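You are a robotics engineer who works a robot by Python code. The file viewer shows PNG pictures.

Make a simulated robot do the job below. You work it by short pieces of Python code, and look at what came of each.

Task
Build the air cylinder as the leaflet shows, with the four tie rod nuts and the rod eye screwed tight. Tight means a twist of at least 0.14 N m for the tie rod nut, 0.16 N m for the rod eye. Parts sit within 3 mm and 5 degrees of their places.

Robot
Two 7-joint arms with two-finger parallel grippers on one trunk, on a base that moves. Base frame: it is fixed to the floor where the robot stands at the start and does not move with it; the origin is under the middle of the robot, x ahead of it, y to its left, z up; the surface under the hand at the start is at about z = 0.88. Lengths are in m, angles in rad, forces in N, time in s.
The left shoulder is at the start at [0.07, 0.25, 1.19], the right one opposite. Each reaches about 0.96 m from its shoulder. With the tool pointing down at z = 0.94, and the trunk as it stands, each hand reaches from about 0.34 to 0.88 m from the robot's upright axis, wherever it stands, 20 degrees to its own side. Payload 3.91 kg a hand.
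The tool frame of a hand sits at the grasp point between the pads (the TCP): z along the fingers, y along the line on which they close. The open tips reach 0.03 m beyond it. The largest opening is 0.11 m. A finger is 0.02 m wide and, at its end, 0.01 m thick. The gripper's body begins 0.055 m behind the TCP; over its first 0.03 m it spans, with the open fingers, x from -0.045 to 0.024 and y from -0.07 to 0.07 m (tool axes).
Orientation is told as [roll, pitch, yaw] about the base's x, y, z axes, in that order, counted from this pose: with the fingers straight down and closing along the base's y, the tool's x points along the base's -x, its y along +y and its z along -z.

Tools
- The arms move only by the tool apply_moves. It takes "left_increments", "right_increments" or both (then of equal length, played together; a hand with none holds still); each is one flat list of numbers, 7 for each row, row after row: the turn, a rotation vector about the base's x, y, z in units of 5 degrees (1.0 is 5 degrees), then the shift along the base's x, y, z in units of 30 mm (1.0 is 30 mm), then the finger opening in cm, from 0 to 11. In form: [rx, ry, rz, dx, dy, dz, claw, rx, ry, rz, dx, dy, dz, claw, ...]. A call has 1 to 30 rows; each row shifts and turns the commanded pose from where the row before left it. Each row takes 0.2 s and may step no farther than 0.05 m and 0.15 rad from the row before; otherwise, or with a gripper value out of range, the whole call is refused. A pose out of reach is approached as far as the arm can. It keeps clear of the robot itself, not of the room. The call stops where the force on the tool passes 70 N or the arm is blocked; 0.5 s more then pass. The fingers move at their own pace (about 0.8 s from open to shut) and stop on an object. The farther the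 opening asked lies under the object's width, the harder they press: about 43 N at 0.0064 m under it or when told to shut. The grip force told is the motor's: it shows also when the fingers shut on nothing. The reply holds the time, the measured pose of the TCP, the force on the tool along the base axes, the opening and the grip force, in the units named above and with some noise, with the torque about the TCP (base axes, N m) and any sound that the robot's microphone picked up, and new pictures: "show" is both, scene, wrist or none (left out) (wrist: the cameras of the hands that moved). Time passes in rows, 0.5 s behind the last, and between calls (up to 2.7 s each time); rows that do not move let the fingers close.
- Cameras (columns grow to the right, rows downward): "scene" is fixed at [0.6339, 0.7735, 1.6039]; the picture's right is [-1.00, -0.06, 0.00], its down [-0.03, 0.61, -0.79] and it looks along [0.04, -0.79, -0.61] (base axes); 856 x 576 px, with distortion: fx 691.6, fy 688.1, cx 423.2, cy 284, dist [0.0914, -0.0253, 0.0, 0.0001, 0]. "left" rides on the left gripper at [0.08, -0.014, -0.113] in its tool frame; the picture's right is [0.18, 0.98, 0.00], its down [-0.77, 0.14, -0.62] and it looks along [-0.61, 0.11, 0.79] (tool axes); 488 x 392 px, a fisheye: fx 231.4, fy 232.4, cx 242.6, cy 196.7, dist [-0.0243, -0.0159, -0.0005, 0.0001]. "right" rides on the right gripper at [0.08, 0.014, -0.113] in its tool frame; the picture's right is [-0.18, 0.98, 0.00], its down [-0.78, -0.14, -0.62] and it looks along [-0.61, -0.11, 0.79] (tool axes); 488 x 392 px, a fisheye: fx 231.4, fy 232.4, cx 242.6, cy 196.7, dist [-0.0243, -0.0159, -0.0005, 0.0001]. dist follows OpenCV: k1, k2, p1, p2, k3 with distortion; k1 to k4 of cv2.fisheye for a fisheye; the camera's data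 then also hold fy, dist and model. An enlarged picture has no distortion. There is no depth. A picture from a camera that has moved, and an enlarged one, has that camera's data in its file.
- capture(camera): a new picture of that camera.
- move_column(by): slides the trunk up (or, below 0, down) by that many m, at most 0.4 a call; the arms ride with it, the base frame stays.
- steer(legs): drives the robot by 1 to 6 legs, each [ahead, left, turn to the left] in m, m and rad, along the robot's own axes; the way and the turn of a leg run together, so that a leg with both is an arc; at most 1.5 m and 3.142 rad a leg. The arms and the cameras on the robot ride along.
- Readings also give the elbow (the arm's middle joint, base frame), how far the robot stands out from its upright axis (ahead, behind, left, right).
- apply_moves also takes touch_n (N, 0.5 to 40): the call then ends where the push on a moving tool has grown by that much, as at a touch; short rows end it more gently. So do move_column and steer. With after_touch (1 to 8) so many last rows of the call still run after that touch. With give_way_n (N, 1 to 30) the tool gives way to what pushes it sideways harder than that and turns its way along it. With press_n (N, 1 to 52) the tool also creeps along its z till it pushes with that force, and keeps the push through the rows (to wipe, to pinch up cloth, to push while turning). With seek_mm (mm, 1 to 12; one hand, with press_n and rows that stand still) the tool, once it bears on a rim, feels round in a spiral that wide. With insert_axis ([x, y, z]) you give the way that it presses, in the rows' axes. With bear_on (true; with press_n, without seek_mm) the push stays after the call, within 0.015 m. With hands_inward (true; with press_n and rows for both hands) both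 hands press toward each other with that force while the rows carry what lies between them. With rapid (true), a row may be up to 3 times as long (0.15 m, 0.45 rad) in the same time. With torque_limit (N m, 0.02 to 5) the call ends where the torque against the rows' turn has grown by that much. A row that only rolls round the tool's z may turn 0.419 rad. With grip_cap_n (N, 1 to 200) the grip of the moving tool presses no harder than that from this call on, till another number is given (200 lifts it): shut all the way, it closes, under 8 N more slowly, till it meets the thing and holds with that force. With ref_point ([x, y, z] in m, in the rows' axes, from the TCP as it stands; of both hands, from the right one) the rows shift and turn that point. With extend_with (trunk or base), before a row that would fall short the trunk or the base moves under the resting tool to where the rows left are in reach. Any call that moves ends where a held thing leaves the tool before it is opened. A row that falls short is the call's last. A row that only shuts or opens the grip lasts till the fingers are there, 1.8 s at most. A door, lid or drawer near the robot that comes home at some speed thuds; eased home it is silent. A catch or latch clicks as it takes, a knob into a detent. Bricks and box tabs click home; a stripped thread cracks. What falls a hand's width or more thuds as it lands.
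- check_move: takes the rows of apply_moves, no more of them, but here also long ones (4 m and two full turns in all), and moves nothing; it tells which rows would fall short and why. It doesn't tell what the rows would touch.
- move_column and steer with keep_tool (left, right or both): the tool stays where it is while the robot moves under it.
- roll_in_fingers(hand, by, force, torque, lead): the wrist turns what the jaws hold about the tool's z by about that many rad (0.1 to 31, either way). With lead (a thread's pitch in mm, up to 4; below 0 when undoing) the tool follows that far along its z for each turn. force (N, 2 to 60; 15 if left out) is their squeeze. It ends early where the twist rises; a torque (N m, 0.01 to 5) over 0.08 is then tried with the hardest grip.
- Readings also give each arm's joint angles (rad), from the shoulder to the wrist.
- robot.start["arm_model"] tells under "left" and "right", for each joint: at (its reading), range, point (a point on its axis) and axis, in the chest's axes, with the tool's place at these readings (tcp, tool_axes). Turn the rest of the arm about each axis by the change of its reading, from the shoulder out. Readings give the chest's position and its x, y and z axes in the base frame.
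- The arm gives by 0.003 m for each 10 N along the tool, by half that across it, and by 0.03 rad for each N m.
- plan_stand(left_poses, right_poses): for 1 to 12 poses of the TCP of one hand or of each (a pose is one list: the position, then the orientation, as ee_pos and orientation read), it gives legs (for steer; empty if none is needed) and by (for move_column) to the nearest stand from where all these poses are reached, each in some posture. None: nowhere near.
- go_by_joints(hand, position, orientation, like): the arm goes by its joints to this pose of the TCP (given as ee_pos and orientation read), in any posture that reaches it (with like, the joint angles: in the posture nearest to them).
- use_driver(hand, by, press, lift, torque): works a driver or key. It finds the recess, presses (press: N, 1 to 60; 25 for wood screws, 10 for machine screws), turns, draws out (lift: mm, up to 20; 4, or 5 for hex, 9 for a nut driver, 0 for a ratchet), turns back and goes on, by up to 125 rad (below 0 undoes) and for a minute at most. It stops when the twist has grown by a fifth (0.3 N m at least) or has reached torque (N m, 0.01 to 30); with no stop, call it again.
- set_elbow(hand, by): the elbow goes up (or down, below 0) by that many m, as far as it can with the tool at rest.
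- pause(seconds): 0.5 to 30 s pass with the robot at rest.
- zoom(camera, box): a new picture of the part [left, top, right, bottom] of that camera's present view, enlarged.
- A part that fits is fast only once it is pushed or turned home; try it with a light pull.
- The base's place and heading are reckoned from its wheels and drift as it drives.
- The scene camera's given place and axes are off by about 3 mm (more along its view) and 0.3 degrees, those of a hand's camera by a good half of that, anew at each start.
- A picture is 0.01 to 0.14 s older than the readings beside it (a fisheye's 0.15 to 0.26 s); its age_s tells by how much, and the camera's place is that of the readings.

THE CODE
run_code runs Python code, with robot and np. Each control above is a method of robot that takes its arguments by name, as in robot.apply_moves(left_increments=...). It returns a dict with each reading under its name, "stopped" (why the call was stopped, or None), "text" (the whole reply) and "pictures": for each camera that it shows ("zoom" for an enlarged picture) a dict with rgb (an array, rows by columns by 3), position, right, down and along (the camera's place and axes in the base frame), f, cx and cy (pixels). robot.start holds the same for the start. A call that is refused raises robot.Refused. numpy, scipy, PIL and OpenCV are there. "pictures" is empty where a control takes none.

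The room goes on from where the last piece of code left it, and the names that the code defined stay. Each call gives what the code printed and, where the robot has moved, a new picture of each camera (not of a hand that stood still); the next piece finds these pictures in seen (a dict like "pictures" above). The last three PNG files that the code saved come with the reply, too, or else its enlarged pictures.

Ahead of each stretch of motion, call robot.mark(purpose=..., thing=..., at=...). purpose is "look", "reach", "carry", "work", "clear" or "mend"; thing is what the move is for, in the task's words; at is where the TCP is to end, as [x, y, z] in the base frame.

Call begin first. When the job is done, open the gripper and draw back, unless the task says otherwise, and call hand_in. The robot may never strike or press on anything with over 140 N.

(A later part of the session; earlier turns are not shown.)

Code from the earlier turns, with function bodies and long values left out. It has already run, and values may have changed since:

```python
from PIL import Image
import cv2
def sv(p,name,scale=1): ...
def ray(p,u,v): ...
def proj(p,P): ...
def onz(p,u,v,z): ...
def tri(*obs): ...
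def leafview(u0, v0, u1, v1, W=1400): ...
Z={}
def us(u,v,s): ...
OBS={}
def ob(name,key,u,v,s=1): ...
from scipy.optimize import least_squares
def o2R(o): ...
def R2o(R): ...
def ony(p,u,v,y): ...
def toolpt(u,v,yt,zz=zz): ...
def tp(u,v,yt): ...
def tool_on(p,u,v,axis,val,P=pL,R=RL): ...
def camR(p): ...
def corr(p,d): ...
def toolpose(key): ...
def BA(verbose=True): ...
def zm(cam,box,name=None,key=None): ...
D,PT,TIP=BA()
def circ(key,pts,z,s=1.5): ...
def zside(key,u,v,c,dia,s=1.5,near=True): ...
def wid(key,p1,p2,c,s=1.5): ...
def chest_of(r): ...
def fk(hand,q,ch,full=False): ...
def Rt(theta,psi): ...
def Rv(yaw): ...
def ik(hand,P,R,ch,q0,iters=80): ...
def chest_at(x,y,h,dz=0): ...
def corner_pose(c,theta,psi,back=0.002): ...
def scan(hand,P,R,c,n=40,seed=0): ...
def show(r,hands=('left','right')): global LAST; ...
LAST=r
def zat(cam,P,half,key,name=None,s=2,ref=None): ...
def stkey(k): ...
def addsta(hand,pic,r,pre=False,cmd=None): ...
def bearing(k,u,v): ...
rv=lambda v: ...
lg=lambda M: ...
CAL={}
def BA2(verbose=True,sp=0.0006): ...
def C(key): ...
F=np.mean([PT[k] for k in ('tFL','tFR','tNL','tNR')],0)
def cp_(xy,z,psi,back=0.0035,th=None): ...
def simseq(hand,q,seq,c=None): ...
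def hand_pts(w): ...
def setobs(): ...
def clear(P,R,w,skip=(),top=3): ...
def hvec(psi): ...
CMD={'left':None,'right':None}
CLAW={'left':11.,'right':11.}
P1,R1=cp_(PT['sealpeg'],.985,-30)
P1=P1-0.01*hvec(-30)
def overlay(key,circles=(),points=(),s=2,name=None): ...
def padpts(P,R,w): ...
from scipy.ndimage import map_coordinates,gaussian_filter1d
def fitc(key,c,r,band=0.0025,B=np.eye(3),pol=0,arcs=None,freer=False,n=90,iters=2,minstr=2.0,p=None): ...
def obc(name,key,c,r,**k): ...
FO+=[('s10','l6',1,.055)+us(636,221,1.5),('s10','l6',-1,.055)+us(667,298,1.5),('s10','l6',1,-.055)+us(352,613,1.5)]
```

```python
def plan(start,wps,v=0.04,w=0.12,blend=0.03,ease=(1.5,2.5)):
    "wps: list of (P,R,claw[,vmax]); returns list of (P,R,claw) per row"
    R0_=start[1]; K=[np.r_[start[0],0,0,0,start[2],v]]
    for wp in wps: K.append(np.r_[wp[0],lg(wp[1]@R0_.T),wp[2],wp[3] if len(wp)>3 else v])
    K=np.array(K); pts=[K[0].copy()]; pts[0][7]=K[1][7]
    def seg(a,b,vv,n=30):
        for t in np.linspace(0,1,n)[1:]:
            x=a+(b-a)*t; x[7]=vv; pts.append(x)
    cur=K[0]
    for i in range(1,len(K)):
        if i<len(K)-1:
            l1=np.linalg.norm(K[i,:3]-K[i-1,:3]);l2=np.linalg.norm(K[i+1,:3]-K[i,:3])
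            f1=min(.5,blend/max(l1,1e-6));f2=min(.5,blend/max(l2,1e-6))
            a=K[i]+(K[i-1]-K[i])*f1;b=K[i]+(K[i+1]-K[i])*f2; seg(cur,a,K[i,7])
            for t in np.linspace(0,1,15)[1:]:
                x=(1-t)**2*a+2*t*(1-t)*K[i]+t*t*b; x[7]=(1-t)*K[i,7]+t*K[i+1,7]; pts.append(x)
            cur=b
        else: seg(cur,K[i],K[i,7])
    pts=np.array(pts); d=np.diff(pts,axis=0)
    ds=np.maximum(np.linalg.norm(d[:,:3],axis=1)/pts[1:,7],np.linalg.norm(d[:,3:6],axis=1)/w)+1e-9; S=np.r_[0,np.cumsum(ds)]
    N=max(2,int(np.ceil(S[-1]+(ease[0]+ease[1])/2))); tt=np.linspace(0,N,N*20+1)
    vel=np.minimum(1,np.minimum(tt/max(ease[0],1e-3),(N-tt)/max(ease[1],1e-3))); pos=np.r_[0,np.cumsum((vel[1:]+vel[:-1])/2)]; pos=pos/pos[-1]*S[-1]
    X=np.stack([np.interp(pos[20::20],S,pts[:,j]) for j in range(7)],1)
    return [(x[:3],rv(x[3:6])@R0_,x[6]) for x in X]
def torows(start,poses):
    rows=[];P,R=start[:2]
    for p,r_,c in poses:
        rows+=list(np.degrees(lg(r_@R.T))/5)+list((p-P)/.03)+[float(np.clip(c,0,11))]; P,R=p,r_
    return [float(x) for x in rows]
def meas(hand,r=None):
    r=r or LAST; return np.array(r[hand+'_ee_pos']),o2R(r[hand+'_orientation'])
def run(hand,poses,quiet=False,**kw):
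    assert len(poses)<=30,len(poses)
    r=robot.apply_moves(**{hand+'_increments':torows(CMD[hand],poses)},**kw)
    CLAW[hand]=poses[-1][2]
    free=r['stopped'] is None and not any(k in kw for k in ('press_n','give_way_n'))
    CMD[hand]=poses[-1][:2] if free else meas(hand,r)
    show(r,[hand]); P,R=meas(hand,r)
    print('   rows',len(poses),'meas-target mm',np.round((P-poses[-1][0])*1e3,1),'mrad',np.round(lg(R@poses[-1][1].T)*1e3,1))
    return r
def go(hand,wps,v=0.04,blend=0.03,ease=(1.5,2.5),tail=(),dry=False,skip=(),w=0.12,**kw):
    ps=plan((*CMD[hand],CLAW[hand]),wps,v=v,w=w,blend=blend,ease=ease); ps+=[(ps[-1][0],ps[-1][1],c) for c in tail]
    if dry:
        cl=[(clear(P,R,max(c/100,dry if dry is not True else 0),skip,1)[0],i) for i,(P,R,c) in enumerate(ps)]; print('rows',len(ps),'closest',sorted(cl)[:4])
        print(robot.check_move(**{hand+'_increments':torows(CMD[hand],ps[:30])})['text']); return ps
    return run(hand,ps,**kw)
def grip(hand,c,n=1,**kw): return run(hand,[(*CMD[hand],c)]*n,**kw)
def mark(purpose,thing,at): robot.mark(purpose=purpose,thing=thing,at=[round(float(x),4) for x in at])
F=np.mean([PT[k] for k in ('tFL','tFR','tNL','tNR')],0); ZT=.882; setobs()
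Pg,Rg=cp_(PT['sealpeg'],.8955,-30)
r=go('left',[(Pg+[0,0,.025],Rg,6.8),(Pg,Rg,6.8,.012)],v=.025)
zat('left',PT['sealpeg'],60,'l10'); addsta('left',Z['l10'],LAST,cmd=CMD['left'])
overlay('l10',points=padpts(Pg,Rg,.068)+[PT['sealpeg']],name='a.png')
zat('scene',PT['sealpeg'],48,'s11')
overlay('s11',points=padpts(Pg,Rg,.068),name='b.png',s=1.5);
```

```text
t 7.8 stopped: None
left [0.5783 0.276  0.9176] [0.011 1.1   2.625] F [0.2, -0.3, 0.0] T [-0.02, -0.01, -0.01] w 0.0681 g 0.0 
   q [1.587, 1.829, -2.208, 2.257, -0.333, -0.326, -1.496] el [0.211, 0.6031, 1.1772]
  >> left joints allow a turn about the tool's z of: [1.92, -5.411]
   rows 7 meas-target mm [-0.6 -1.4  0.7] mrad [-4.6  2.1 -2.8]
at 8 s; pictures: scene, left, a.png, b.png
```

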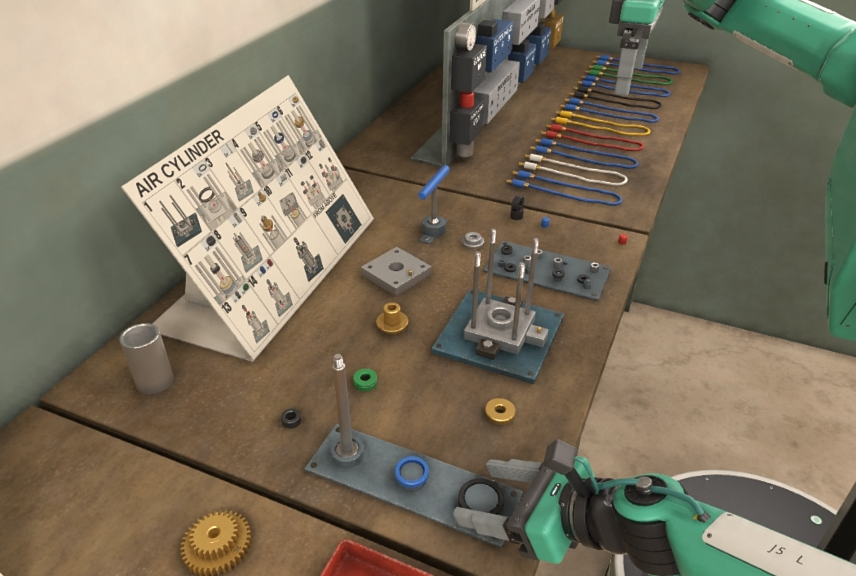

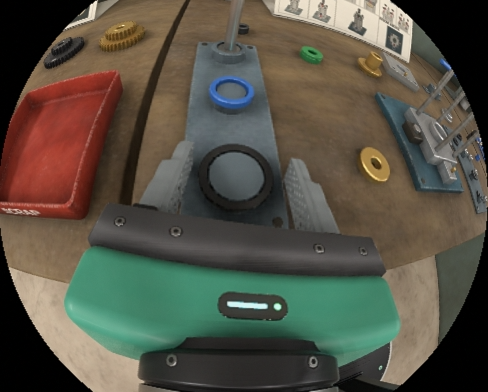

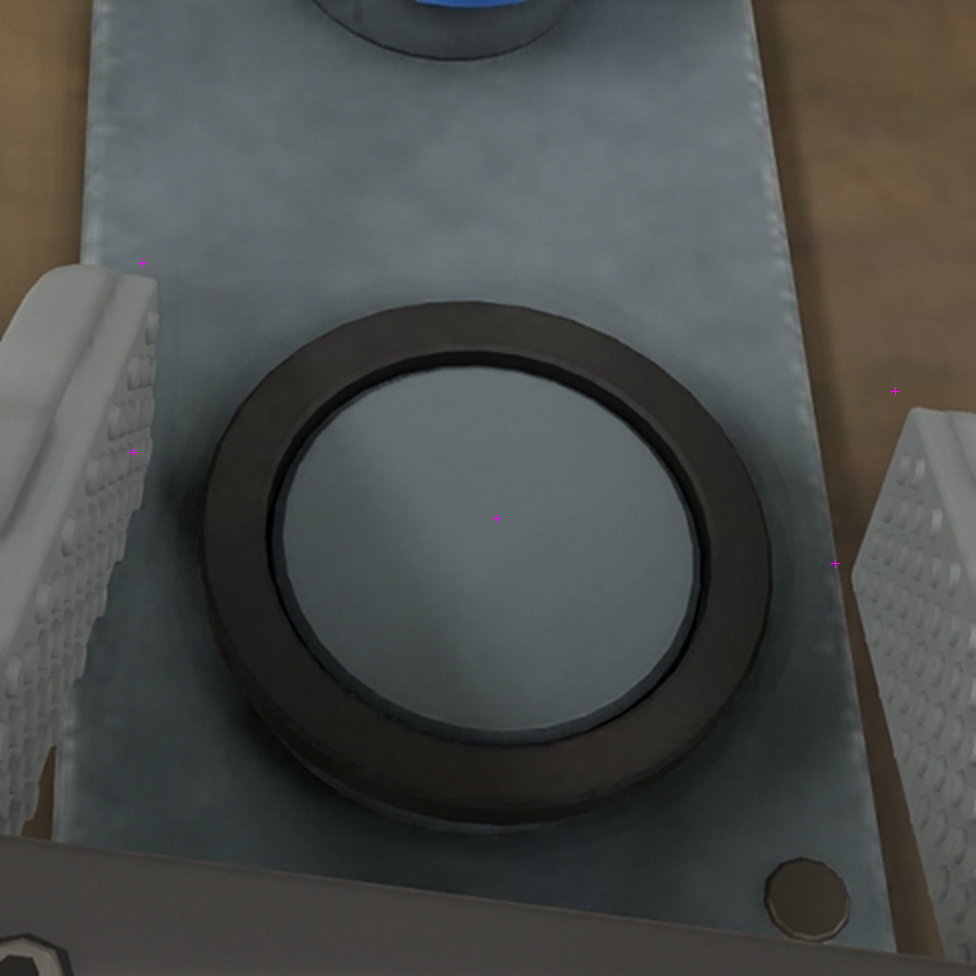

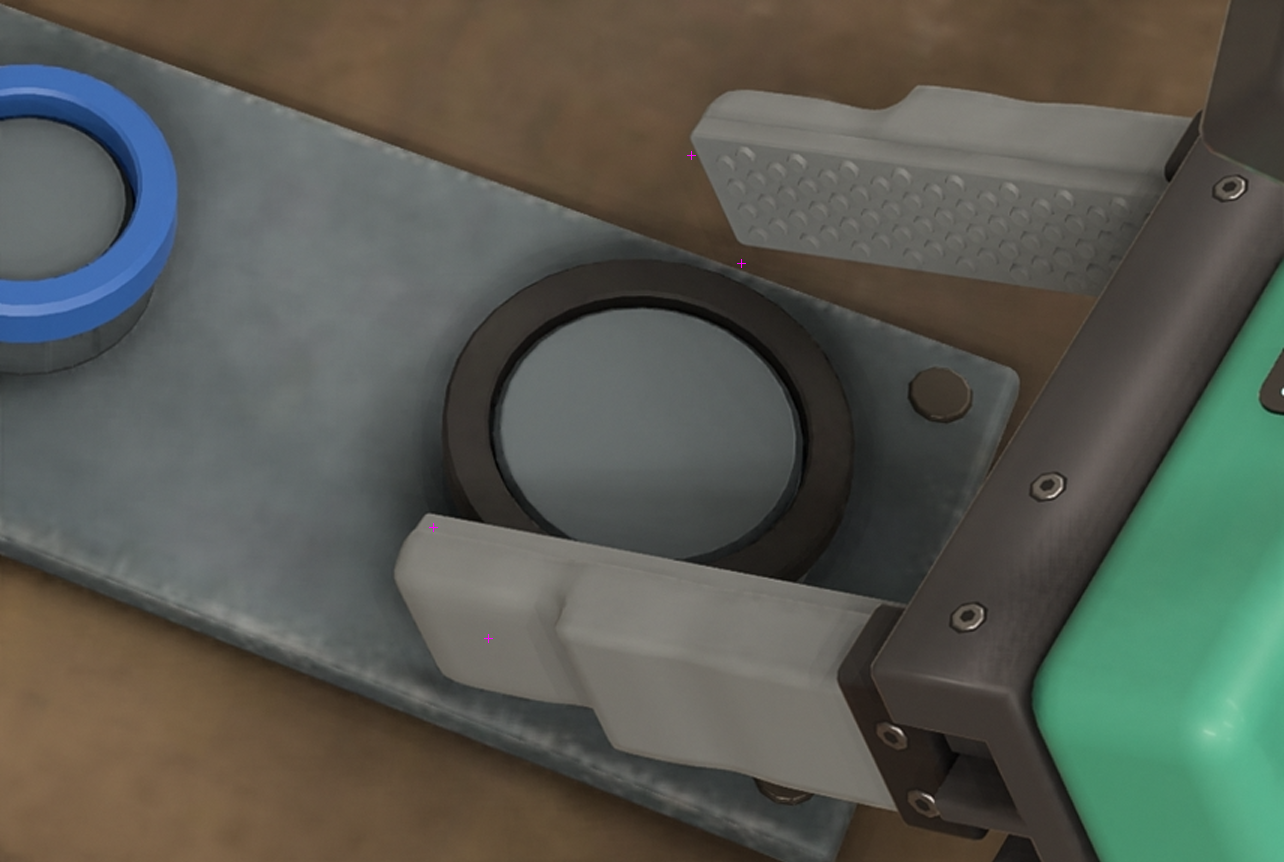

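```python
obc('sealpeg','l10',PT['sealpeg'],.0197,band=.0035,pol=-1)
ob('t2NR','l10',808,897,2)
FO+=[('s11','l10',1,.034)+us(692,137,1.5),('s11','l10',-1,.034)+us(741,243,1.5),('s11','l10',1,-.034)+us(428,514,1.5),
     ('l10','l10',1,-.034)+us(157,280,2),('l10','l10',1,.034)+us(914,408,2),('l10','l10',-1,.034)+us(852,578,2)]
zm('left',[180,30,330,120],None,'l11'); overlay('l11',points=[PT[k] for k in ('t2FL','rodcup','green','blue')],name='a.png')
zm('left',[350,90,470,200],None,'l12'); overlay('l12',points=[PT[k] for k in ('pFL','pNL','pNR','pFR','pin','hexL','gold')],name='b.png');
```

```text
sealpeg l10 shift [-2.49  1.85  0.  ] dia 38.97 res 0.126 90
at 8 s; pictures: a.png, b.png
```

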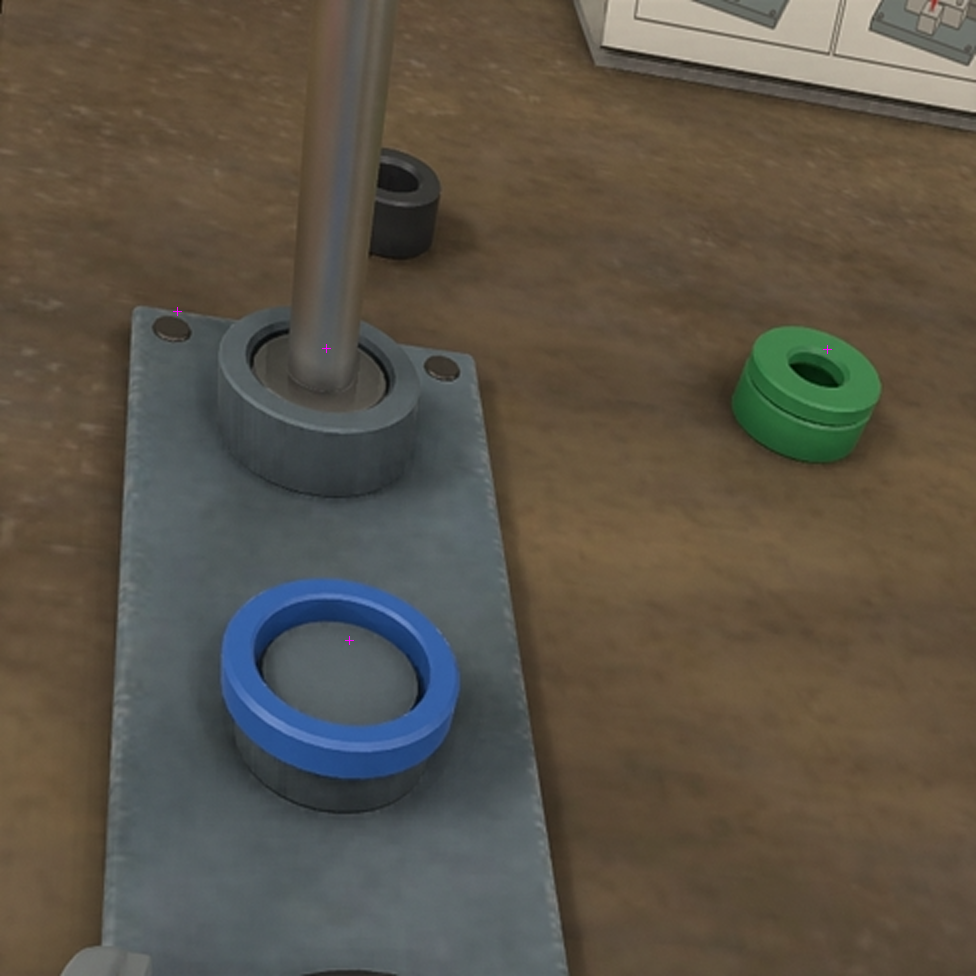

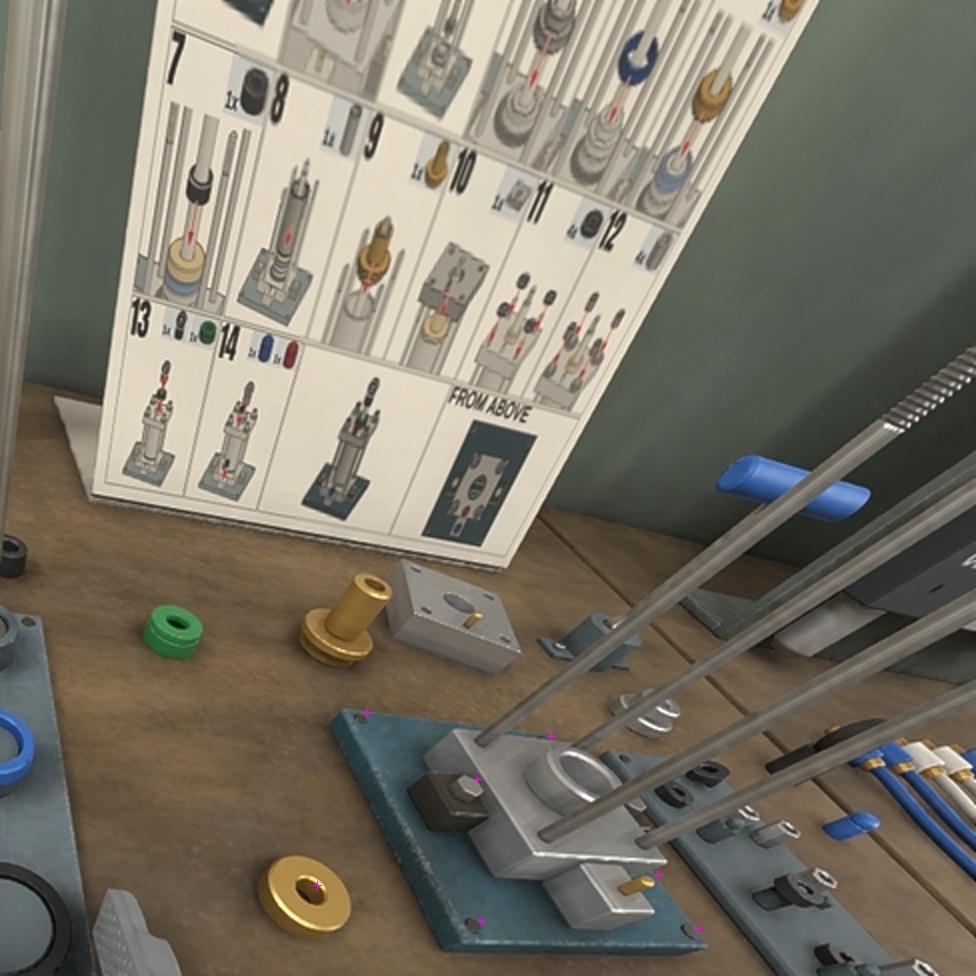

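```python
for n,q in dict(t2FL=(172,328),rodcup=(319,366),green=(816,368),blue=(339,657)).items(): ob(n,'l11',*q,2)
for n,q in dict(pFL=(360,718),pNL=(473,925),pNR=(689,932),hexL=(470,787),pin=(650,881),gold=(311,888),bush=(373,587)).items(): ob(n,'l12',*q,2)
OBS['hexR']=[o for o in OBS['hexR'] if o[0]!='l9']
def pnp(hand,keys,prior=(0.003,0.01)):
    o=[(n,k,u,v) for n in OBS for k,u,v in OBS[n] if k in keys and n in PT]
    p=corr(Z[keys[0]],D[hand]); c0=np.array(p['position']);R0_=camR(p); b=np.array([bearing(k,u,v) for n,k,u,v in o]); X=np.array([PT[n] for n,*_ in o])
    def res(x):
        d=b@(rv(x[3:])@R0_).T; v=X-c0-x[:3]; return np.r_[((v-d*(v*d).sum(1)[:,None])/.00025).ravel(),x[:3]/prior[0],x[3:]/prior[1]]
    s=least_squares(res,np.zeros(6),loss='soft_l1',x_scale=1e-3)
    t,Rc=CAL['T'][hand]; R=rv(s.x[3:])@R0_@Rc.T; P=c0+s.x[:3]-R@t
    print('pnp cam shift',s.x[:3]*1e3,s.x[3:]*1e3,'res',np.round(np.linalg.norm(s.fun[:-6].reshape(-1,3),axis=1)*.25,2)); return P,R
P,R=pnp('left',['l10','l11','l12']); print((P-Pg)*1e3,lg(R@Rg.T)*1e3, Z['l10']['age_s'],seen['left']['position'],Z['l10']['position'],seen['left']['along'],Z['l10']['along'])
BA2()
```

```text
pnp cam shift [ 0.4783 -0.2582  0.7833] [-6.6933 -5.1228 -1.8737] res [0.49 0.67 0.17 0.34 0.9  0.21 1.23 0.25 0.67 0.58 0.33 0.11 0.14]
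[-0.0079 -2.5888 -0.2206] [-10.3888  -3.1057  -3.5076] 0.22 [0.5297 0.3215 1.0368] [0.5297 0.3215 1.0368] [ 0.3123 -0.312  -0.8973] [ 0.3123 -0.312  -0.8973]
scene [-2.7458 -1.4621 14.2154] [-0.094   0.339   0.3702] drift [ 0.0011  0.002  -0.0086] tip [0.0294 0.0095] rms 0.8012458319138934
left T [  79.5866  -13.3467 -113.0866] [-0.2306 -0.2079 -0.0558] D [ 1.5585 -0.2557 -1.0001] [-0.228   0.0249 -0.1833]
right T [  76.1243   13.2245 -108.6404] [-0.0374  0.2989  0.0252] D [-0.17    0.4266  5.1295] [-0.0215  0.2321  0.0888]
left [0.5437 0.1941 1.2585] tool-read [-0.16 -0.72  0.13] [-0.7  0.8  3. ] cam-read [ 2.97 -1.94 -0.65] 
right [ 0.4576 -0.2039  1.1969] tool-read [-0.04  0.43 -0.07] [-0.   0.5 -0.9] cam-read [-0.69 -1.16 -0.04] 
left [ 0.5776 -0.0103  1.2599] tool-read [-0.21  0.63 -0.96] [ 1.1 -1.1 -0.8] cam-read [-0.26 -0.01  0.5 ] 
right [ 0.357  -0.3519  1.1965] tool-read [0.48 1.18 0.6 ] [ 0.8 -0.8  0.3] cam-read [ 0.18 -0.28 -0.07] 
left [0.5691 0.2809 1.0068] tool-read [-0.24 -0.25  0.17] [0.8 2.  0.3] cam-read [-0.57  0.01 -0.66] ('tool-cmd', array([-0.32, -0.99,  0.53]), array([-1.2,  0.3, -1.5]))
left [0.5783 0.276  0.9176] tool-read [ 0.09 -0.67 -0.09] [-2.2 -0.9 -0.5] cam-read [ 0.43 -0.16  1.47] ('tool-cmd', array([-0.52, -2.02,  0.57]), array([-6.7,  1.2, -3.3]))
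worst [(('gold', 'l12'), 1.13), (('pist', 's2'), 0.94), (('red', 'l5'), 0.9), (('blue', 'l2'), 0.77), (('hexL', 'l12'), 0.76), (('pist', 'r_mid'), 0.75)] median 0.19570953581753192
at 8 s; pictures: none, as the robot has not moved
```

```python
a,b=C('l10'),C('s11')
c1=tri((a,*us(157,280,2)),(b,*us(428,514,1.5)));c2=tri((a,*us(914,408,2)),(b,*us(692,137,1.5)));c3=tri((a,*us(852,578,2)),(b,*us(741,243,1.5)))
obc('sealpeg','s11',PT['sealpeg'],.0197,pol=-1,arcs=[(-200,20)])
pg=tri(*[(C(k),u,v) for k,u,v in OBS['sealpeg'] if k in('l10','s11')])
print(c1,c2,c3,pg,np.linalg.norm(c1[0]-c2[0]),np.linalg.norm(c3[0]-c2[0]))
h=hvec(-30);l=hvec(60); low=c3[0]+(c1[0]-c2[0])/2; d=pg[0]-low; print('peg rel. lower corner mid: fwd',d@h*1e3,'left',d@l*1e3,'up',d[2]*1e3)
p=zat('left',PT['sealpeg'],60,'l10b'); print(p['position'],Z['l10']['position'],p['age_s'])
print(fitc('l10b',PT['sealpeg'],.0197,pol=-1),fitc('l10',PT['sealpeg'],.0197,pol=-1))
```

```text
sealpeg s11 shift [-0.27 -0.15  0.  ] dia 39.14 res 0.1 55
(array([0.6224, 0.2898, 0.912 ]), [np.float64(0.07), np.float64(0.07)]) (array([0.5876, 0.2299, 0.9122]), [np.float64(0.18), np.float64(0.18)]) (array([0.5801, 0.234 , 0.895 ]), [np.float64(0.03), np.float64(0.03)]) (array([0.5932, 0.2689, 0.9007]), [np.float64(0.06), np.float64(0.06)]) 0.06925906468142191 0.01919093390971587
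peg rel. lower corner mid: fwd -6.161042759527405 left 2.0966803875440183 up 5.81616030753751
[0.5297 0.3215 1.0368] [0.5297 0.3215 1.0368] 0.22
(array([0.5934, 0.2689, 0.9006]), np.float64(0.019743279851408908), 0.10000000000000019, 90) (array([0.5933, 0.2688, 0.9006]), np.float64(0.01981854564387582), 0.09943196214802152, 89)
at 8 s; pictures: 072_zoom.png
```

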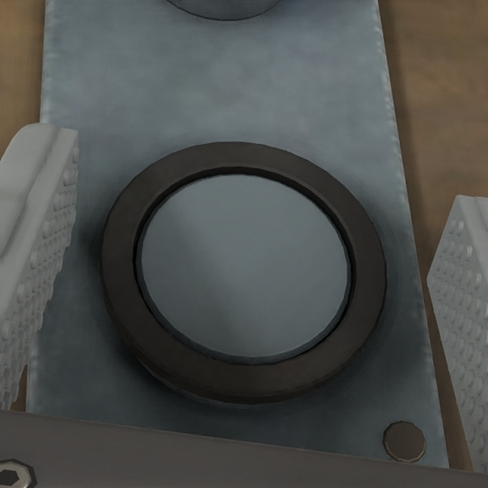

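```python
import inspect,re
P,R=CMD['left']; P=P-.0026*h+.0021*l+[0,0,.0004]
r=run('left',[(P,R,6.2),(P,R,6.2),(P,R,0)],grip_cap_n=20)
zat('left',PT['sealpeg'],60,'l13','a.png')
zat('scene',PT['sealpeg'],48,'s12','b.png',1.5);
```

```text
t 9.6 stopped: None
left [0.5768 0.2799 0.9171] [0.003 1.097 2.617] F [-0.6, 0.3, 0.6] T [-0.02, 0.02, -0.02] w 0.0531 g 21.3 
   q [1.573, 1.838, -2.194, 2.258, -0.328, -0.319, -1.506] el [0.2098, 0.6048, 1.1772]
  >> left joints allow a turn about the tool's z of: [1.92, -5.585]
   rows 3 meas-target mm [-0.9 -0.6 -0.2] mrad [ 0.1  2.9 -3.7]
at 10 s; pictures: scene, left, a.png, b.png
```

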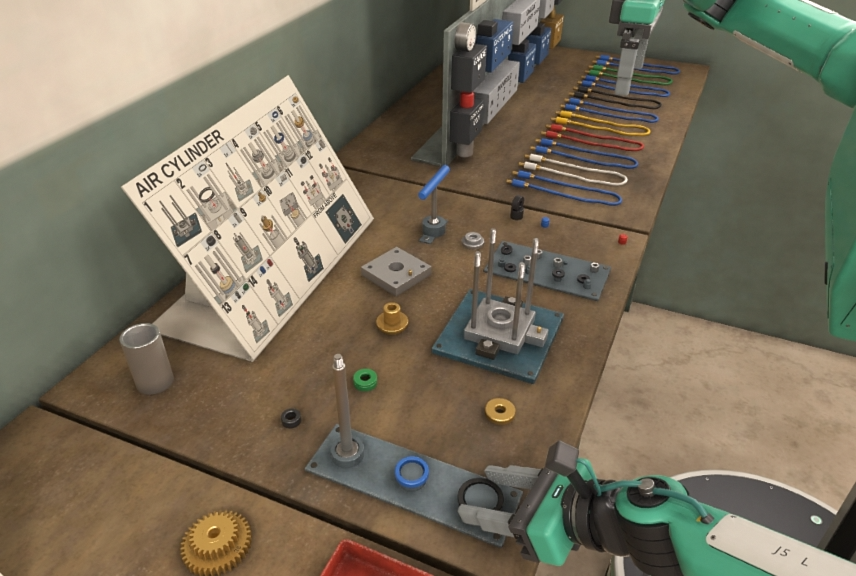

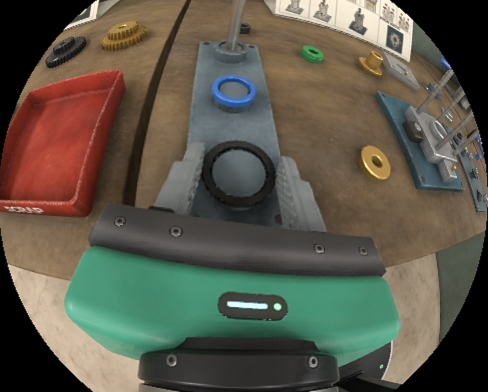

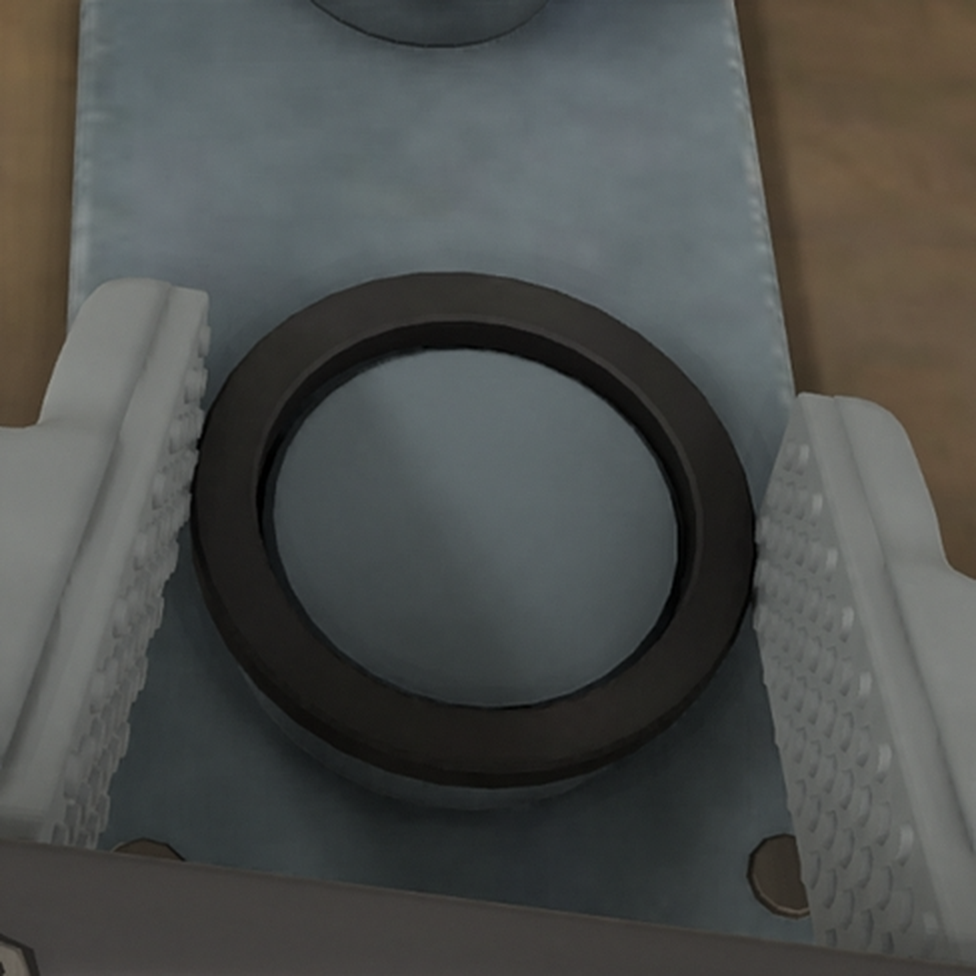

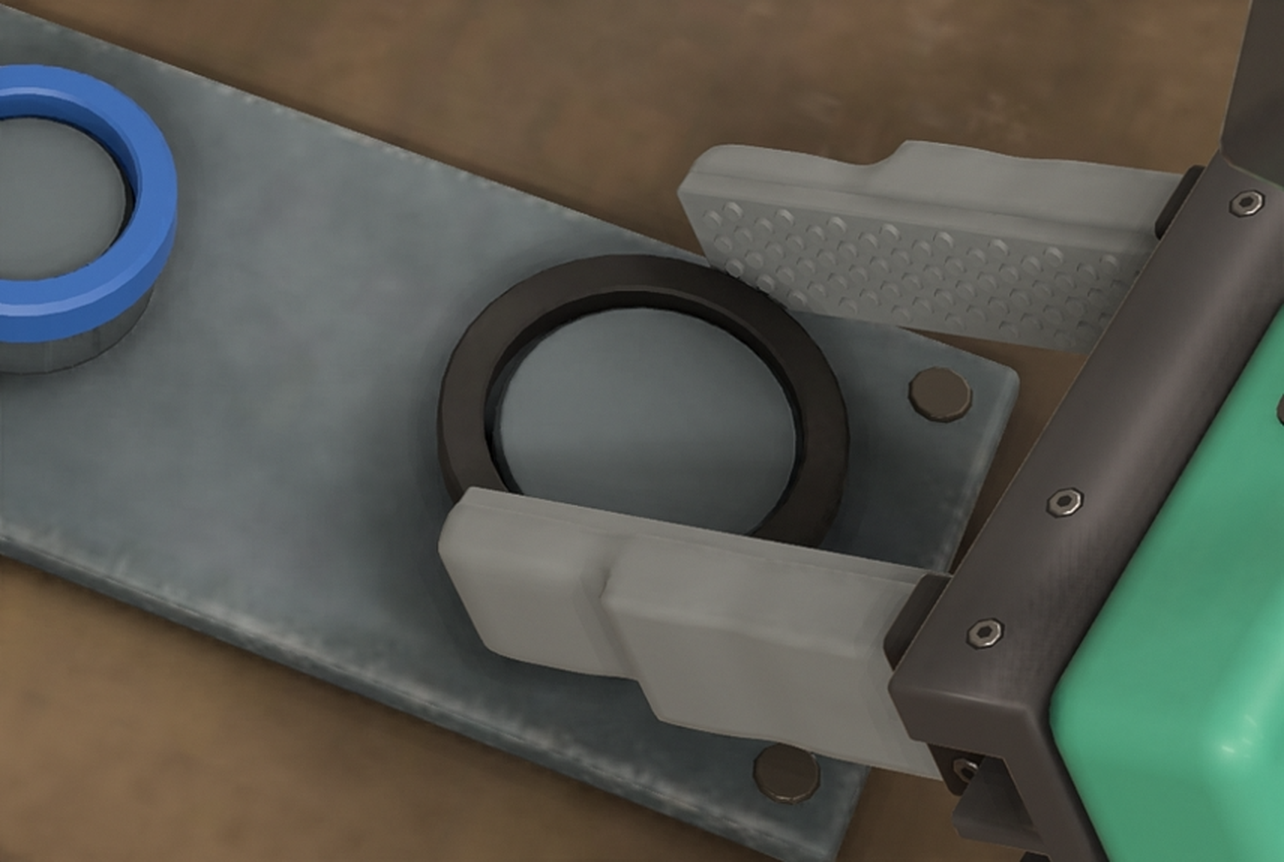

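```python
AY=np.degrees(np.arctan2(*((PT['tFL']+PT['tFR']-PT['tNL']-PT['tNR'])[1::-1]))); dL=AY-45; dR=AY+45
F=np.mean([PT[k] for k in ('tFL','tFR','tNL','tNR')],0); ZT=.882; setobs()
P,R=CMD['left']
Ph,Rh=cp_(F,1.056,dL)
mark('carry','black barrel seal',cp_(F,.9145,dL)[0])
wps=[(P+[0,0,.04],R,0,.02),(*cp_([.572,.10],1.08,-52),0),(Ph+[0,0,.026],Rh,0),(Ph,Rh,0,.015)]
ps=go('left',wps,dry=0.053,skip=('sealped',))
r=go('left',wps)
```

```text
rows 15 closest [((8.0, 'tips', 'tNR'), 14), ((10.2, 'tips', 'tNR'), 13), ((17.8, 'tips', 'tNR'), 12), ((19.3, 'tips', 'table'), 0)]
every row is in reach
t 13.7 stopped: None
left [ 0.5526 -0.0217  1.077 ] [0.003 1.099 1.986] F [0.1, 0.4, -0.1] T [-0.03, -0.01, -0.01] w 0.0531 g 21.0 
   q [1.045, 1.185, -1.066, 2.346, 1.004, -0.675, -2.651] el [0.4204, 0.4988, 1.1136]
  >> left joints allow a turn about the tool's z of: [0.349, -6.283]
   rows 15 meas-target mm [ 0.9 -0.2 -0.4] mrad [-0.   1.5  1.3]
at 14 s; pictures: scene, left
```

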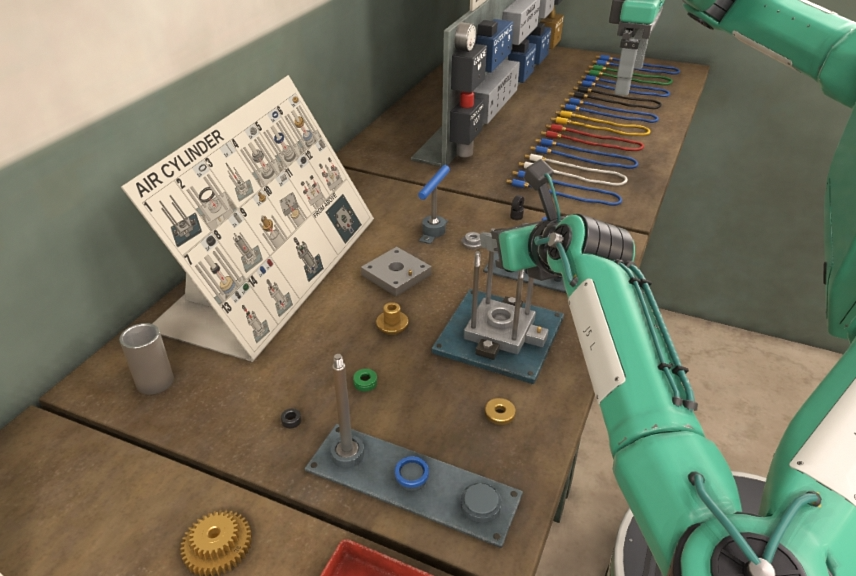

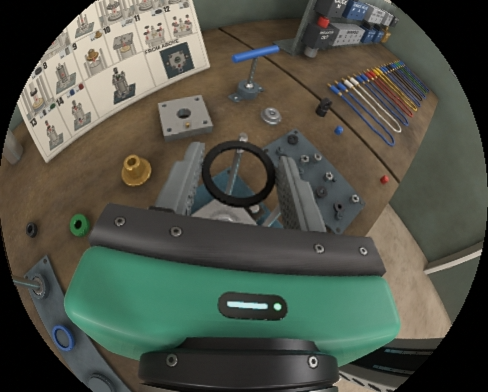

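```python
zm('left',[150,85,345,225],None,'l14'); addsta('left',Z['l14'],LAST,cmd=CMD['left'])
overlay('l14',points=[PT[k] for k in ('tFR','hR','hF','hL','hN','pist','trFR','trFL','hexR','pFR','n4','n3','n2','w4','w3','bush')],name='a.png',s=2.4)
zat('right',[F[0],F[1],1.05],36,'r6'); overlay('r6',points=[PT[k] for k in ('tFR','tFL','tNR','tNL')]+padpts(*CMD['left'],.0542),name='b.png')
zat('scene',[F[0],F[1],1.05],48,'s13'); overlay('s13',points=[PT[k] for k in ('tFR','tFL','tNR','tNL')]+padpts(*CMD['left'],.0542),name='c.png',s=1.5);
```

```text
at 14 s; pictures: a.png, b.png, c.png
```

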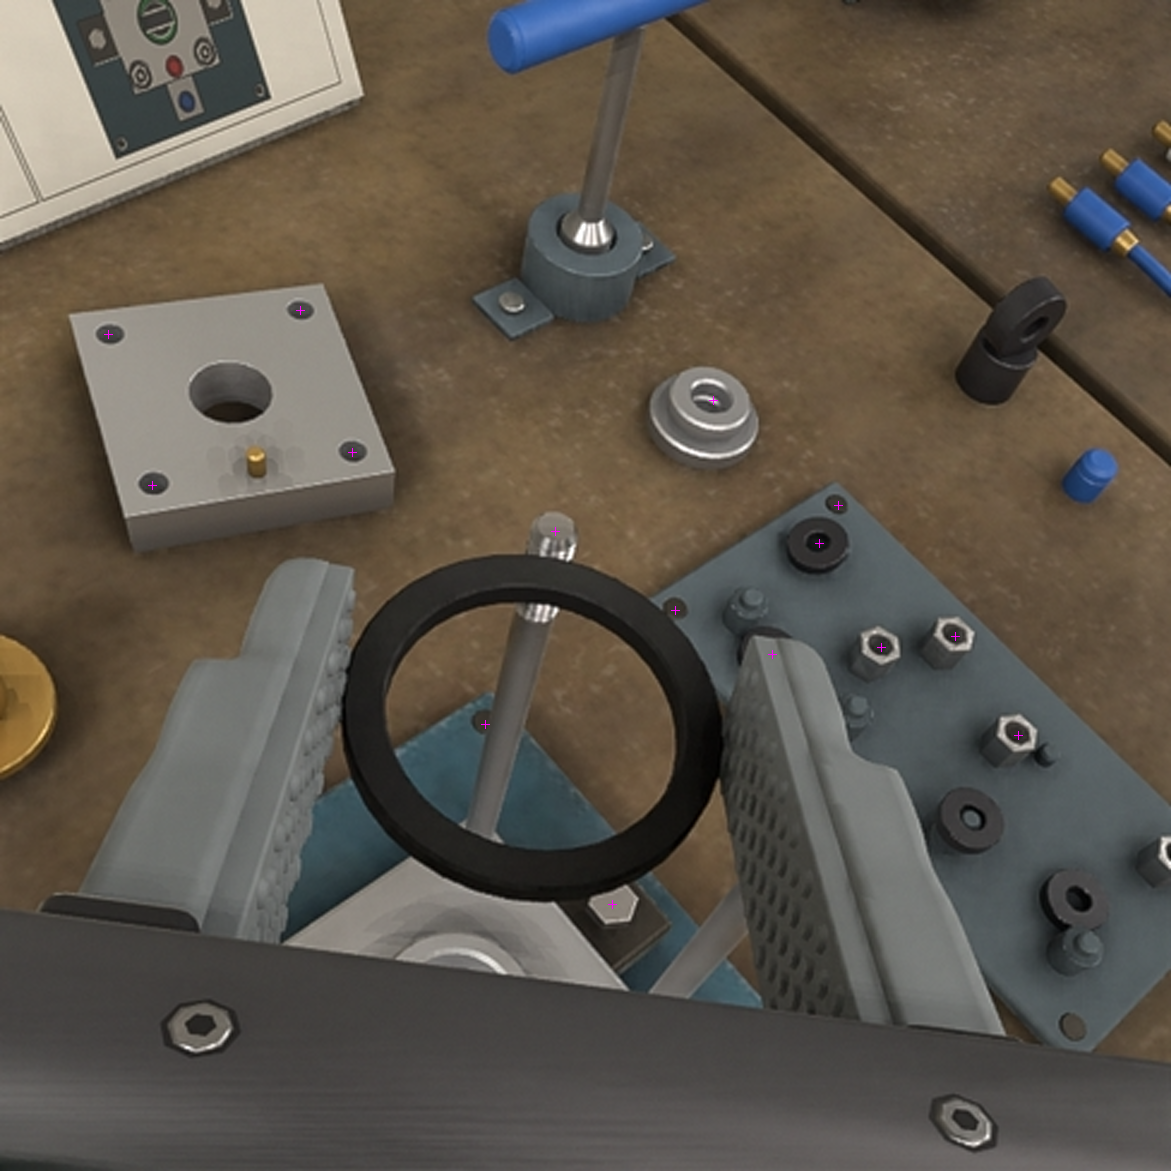

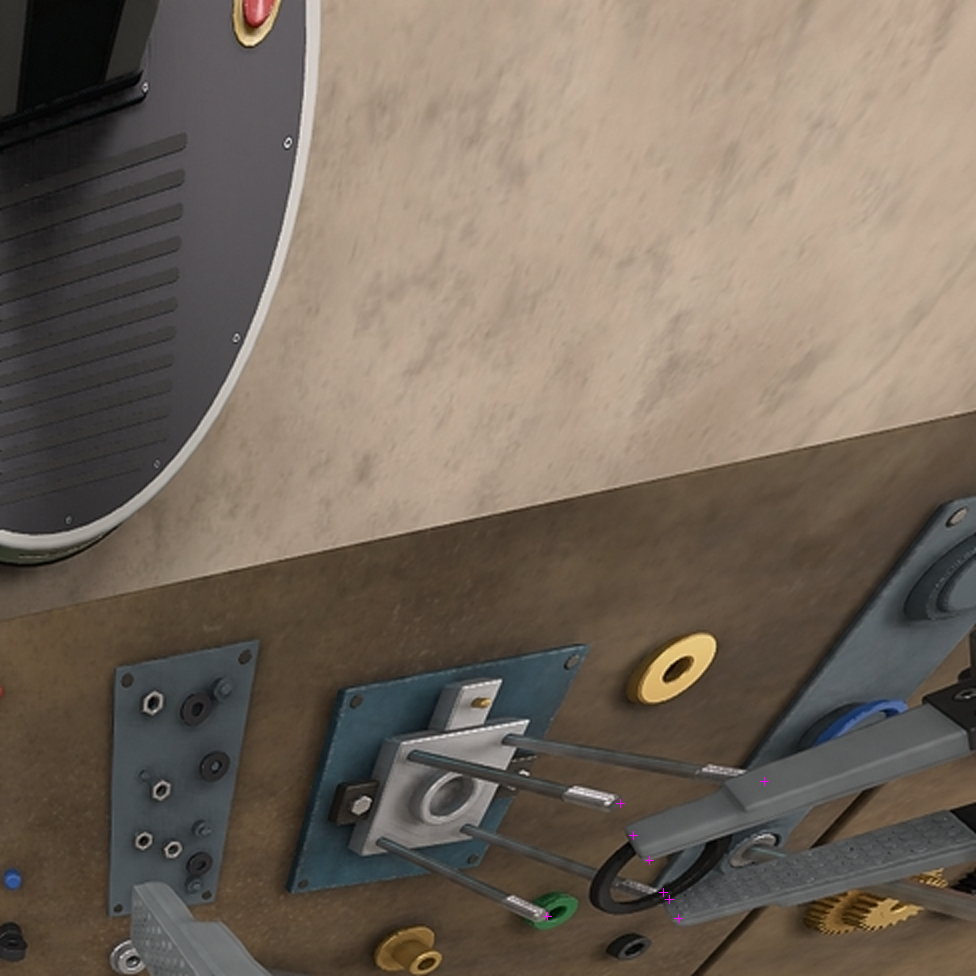

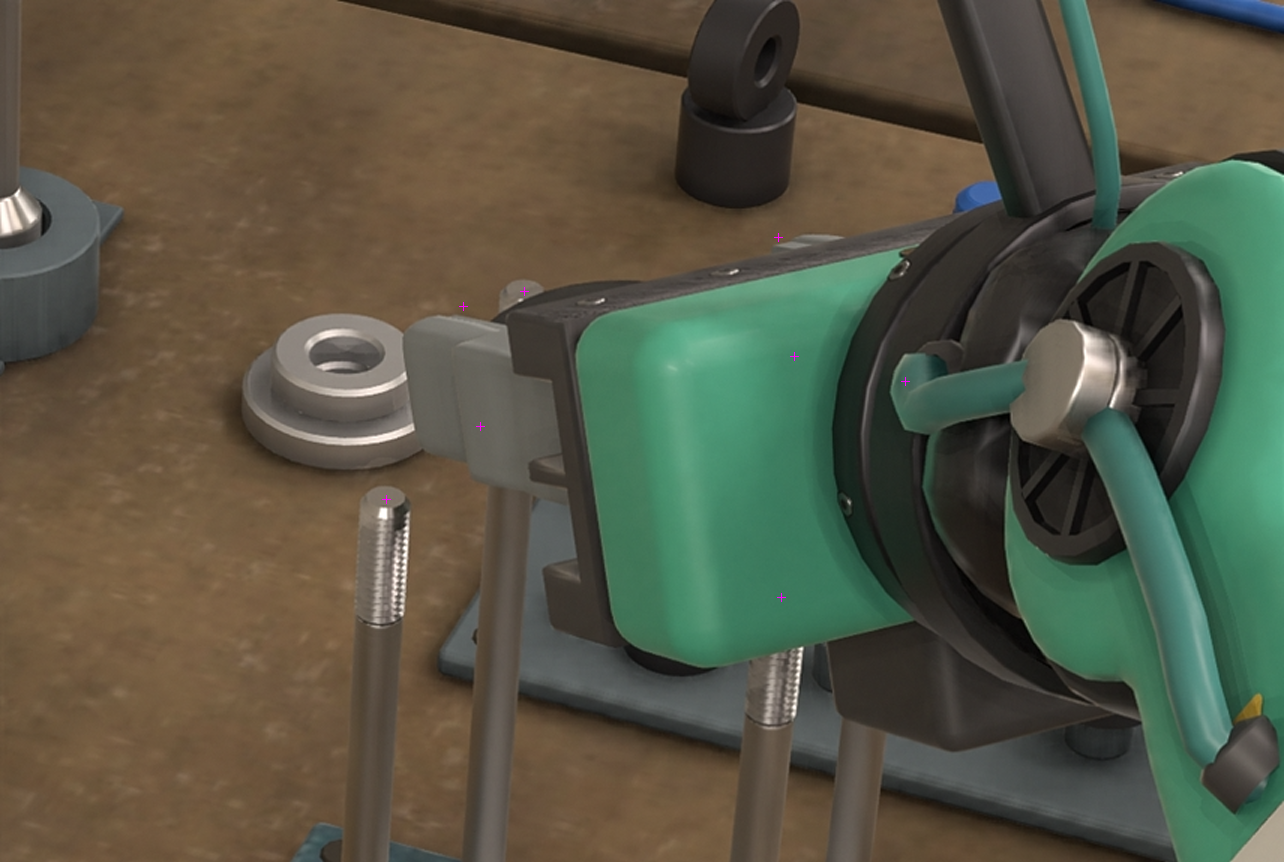

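```python
for n,q in dict(tFR=(554,529),hF=(300.5,310),hL=(109.5,334),hN=(153.5,483),hR=(352.5,451.5),pist=(711.5,396),trFR=(836.5,504),trFL=(674.5,608),hexR=(613,905),n4=(880,646),n3=(953,635),n2=(1016,733.5),w4=(818,542),pegF=(750,598),pegW=(972,819),w1=(1078,898),pegN=(1085,942),trNL=(1073,1026),drvS=(511,300),hpin=(256,454)).items(): ob(n,'l14',*q,2.4)
FO=[(k,hk,sx,y+np.sign(y)*.0005,u,v) for k,hk,sx,y,u,v in FO]
OBS['pist']=[o for o in OBS['pist'] if o[0]!='r_mid']
BA2(sp=0.0008)
F=np.mean([PT[k] for k in ('tFL','tFR','tNL','tNR')],0); print(F,PT['boss'])
Pl,Rl=cp_(F,.929,dL)
r=go('left',[(Pl,Rl,0)],v=.02)
zat('left',PT['boss'],55,'l15'); addsta('left',Z['l15'],LAST,cmd=CMD['left'])
overlay('l15',points=[PT[k] for k in ('boss','hexR','pFR')],name='a.png');
```

```text
scene [-3.0641 -1.6004 12.1241] [-0.0835  0.3536  0.3774] drift [ 0.0011  0.002  -0.0085] tip [0.0294 0.0096] rms 0.7387950369398486
left T [  80.1618  -13.495  -114.1025] [-0.2195 -0.1858 -0.0379] D [ 1.5159 -0.0901 -2.2994] [-0.2627  0.028  -0.1727]
right T [  76.7276   13.4321 -109.7539] [-0.0368  0.2589  0.0166] D [-0.3595  0.527   4.1393] [-0.0217  0.1872  0.0789]
left [0.5437 0.1941 1.2585] tool-read [-0.18 -0.57  0.34] [-0.7  0.2  3. ] cam-read [ 3.02 -1.73 -0.6 ] 
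right [ 0.4576 -0.2039  1.1969] tool-read [-0.01  0.17 -0.49] [ 0.1  0.5 -1. ] cam-read [-0.6  -1.09 -0.19] 
left [ 0.5776 -0.0103  1.2599] tool-read [-0.08  0.39 -1.03] [ 0.8 -1.6 -0.9] cam-read [-0.1  -0.24  0.28] 
right [ 0.357  -0.3519  1.1965] tool-read [0.48 0.69 0.43] [ 0.5 -0.7  0.4] cam-read [ 0.24 -0.44  0.03] 
left [0.5691 0.2809 1.0068] tool-read [-0.24 -0.1  -0.02] [1.7 1.9 1.1] cam-read [-0.57 -0.03 -0.94] ('tool-cmd', array([-0.32, -0.84,  0.33]), array([-0.4,  0.2, -0.7]))
left [0.5783 0.276  0.9176] tool-read [ 0.2  -0.41 -0.5 ] [-1.4 -0.7 -0. ] cam-read [ 0.6  -0.06  0.98] ('tool-cmd', array([-0.41, -1.77,  0.16]), array([-5.9,  1.3, -2.8]))
left [ 0.5526 -0.0217  1.077 ] tool-read [-0.4   0.23  1.04] [-1.3 -1.2 -1.1] cam-read [-0.27  0.09  0.74] ('tool-cmd', array([0.51, 0.06, 0.59]), array([-1.4,  0.3,  0.3]))
worst [(('gold', 'l12'), 1.06), (('hexR', 'l14'), 0.98), (('pegN', 'l14'), 0.86), (('hexL', 'l12'), 0.8), (('red', 'l5'), 0.8), (('blue', 'l2'), 0.76)] median 0.19602952912049298
[ 0.5584 -0.0377  1.0499] [ 0.5586 -0.0373  0.9251]
t 15.9 stopped: None
left [ 0.5518 -0.0222  0.9501] [0.003 1.101 1.983] F [0.9, 0.0, -1.3] T [-0.01, 0.0, -0.02] w 0.0531 g 21.0 
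   q [0.766, 1.143, -1.138, 2.251, 0.641, -0.482, -2.585] el [0.4038, 0.4951, 1.0653]
  >> left joints allow a turn about the tool's z of: [1.92, -6.283]
   rows 9 meas-target mm [ 0.4 -0.5 -0.3] mrad [-1.9  0.7 -1.7]
at 16 s; pictures: scene, left, a.png
```

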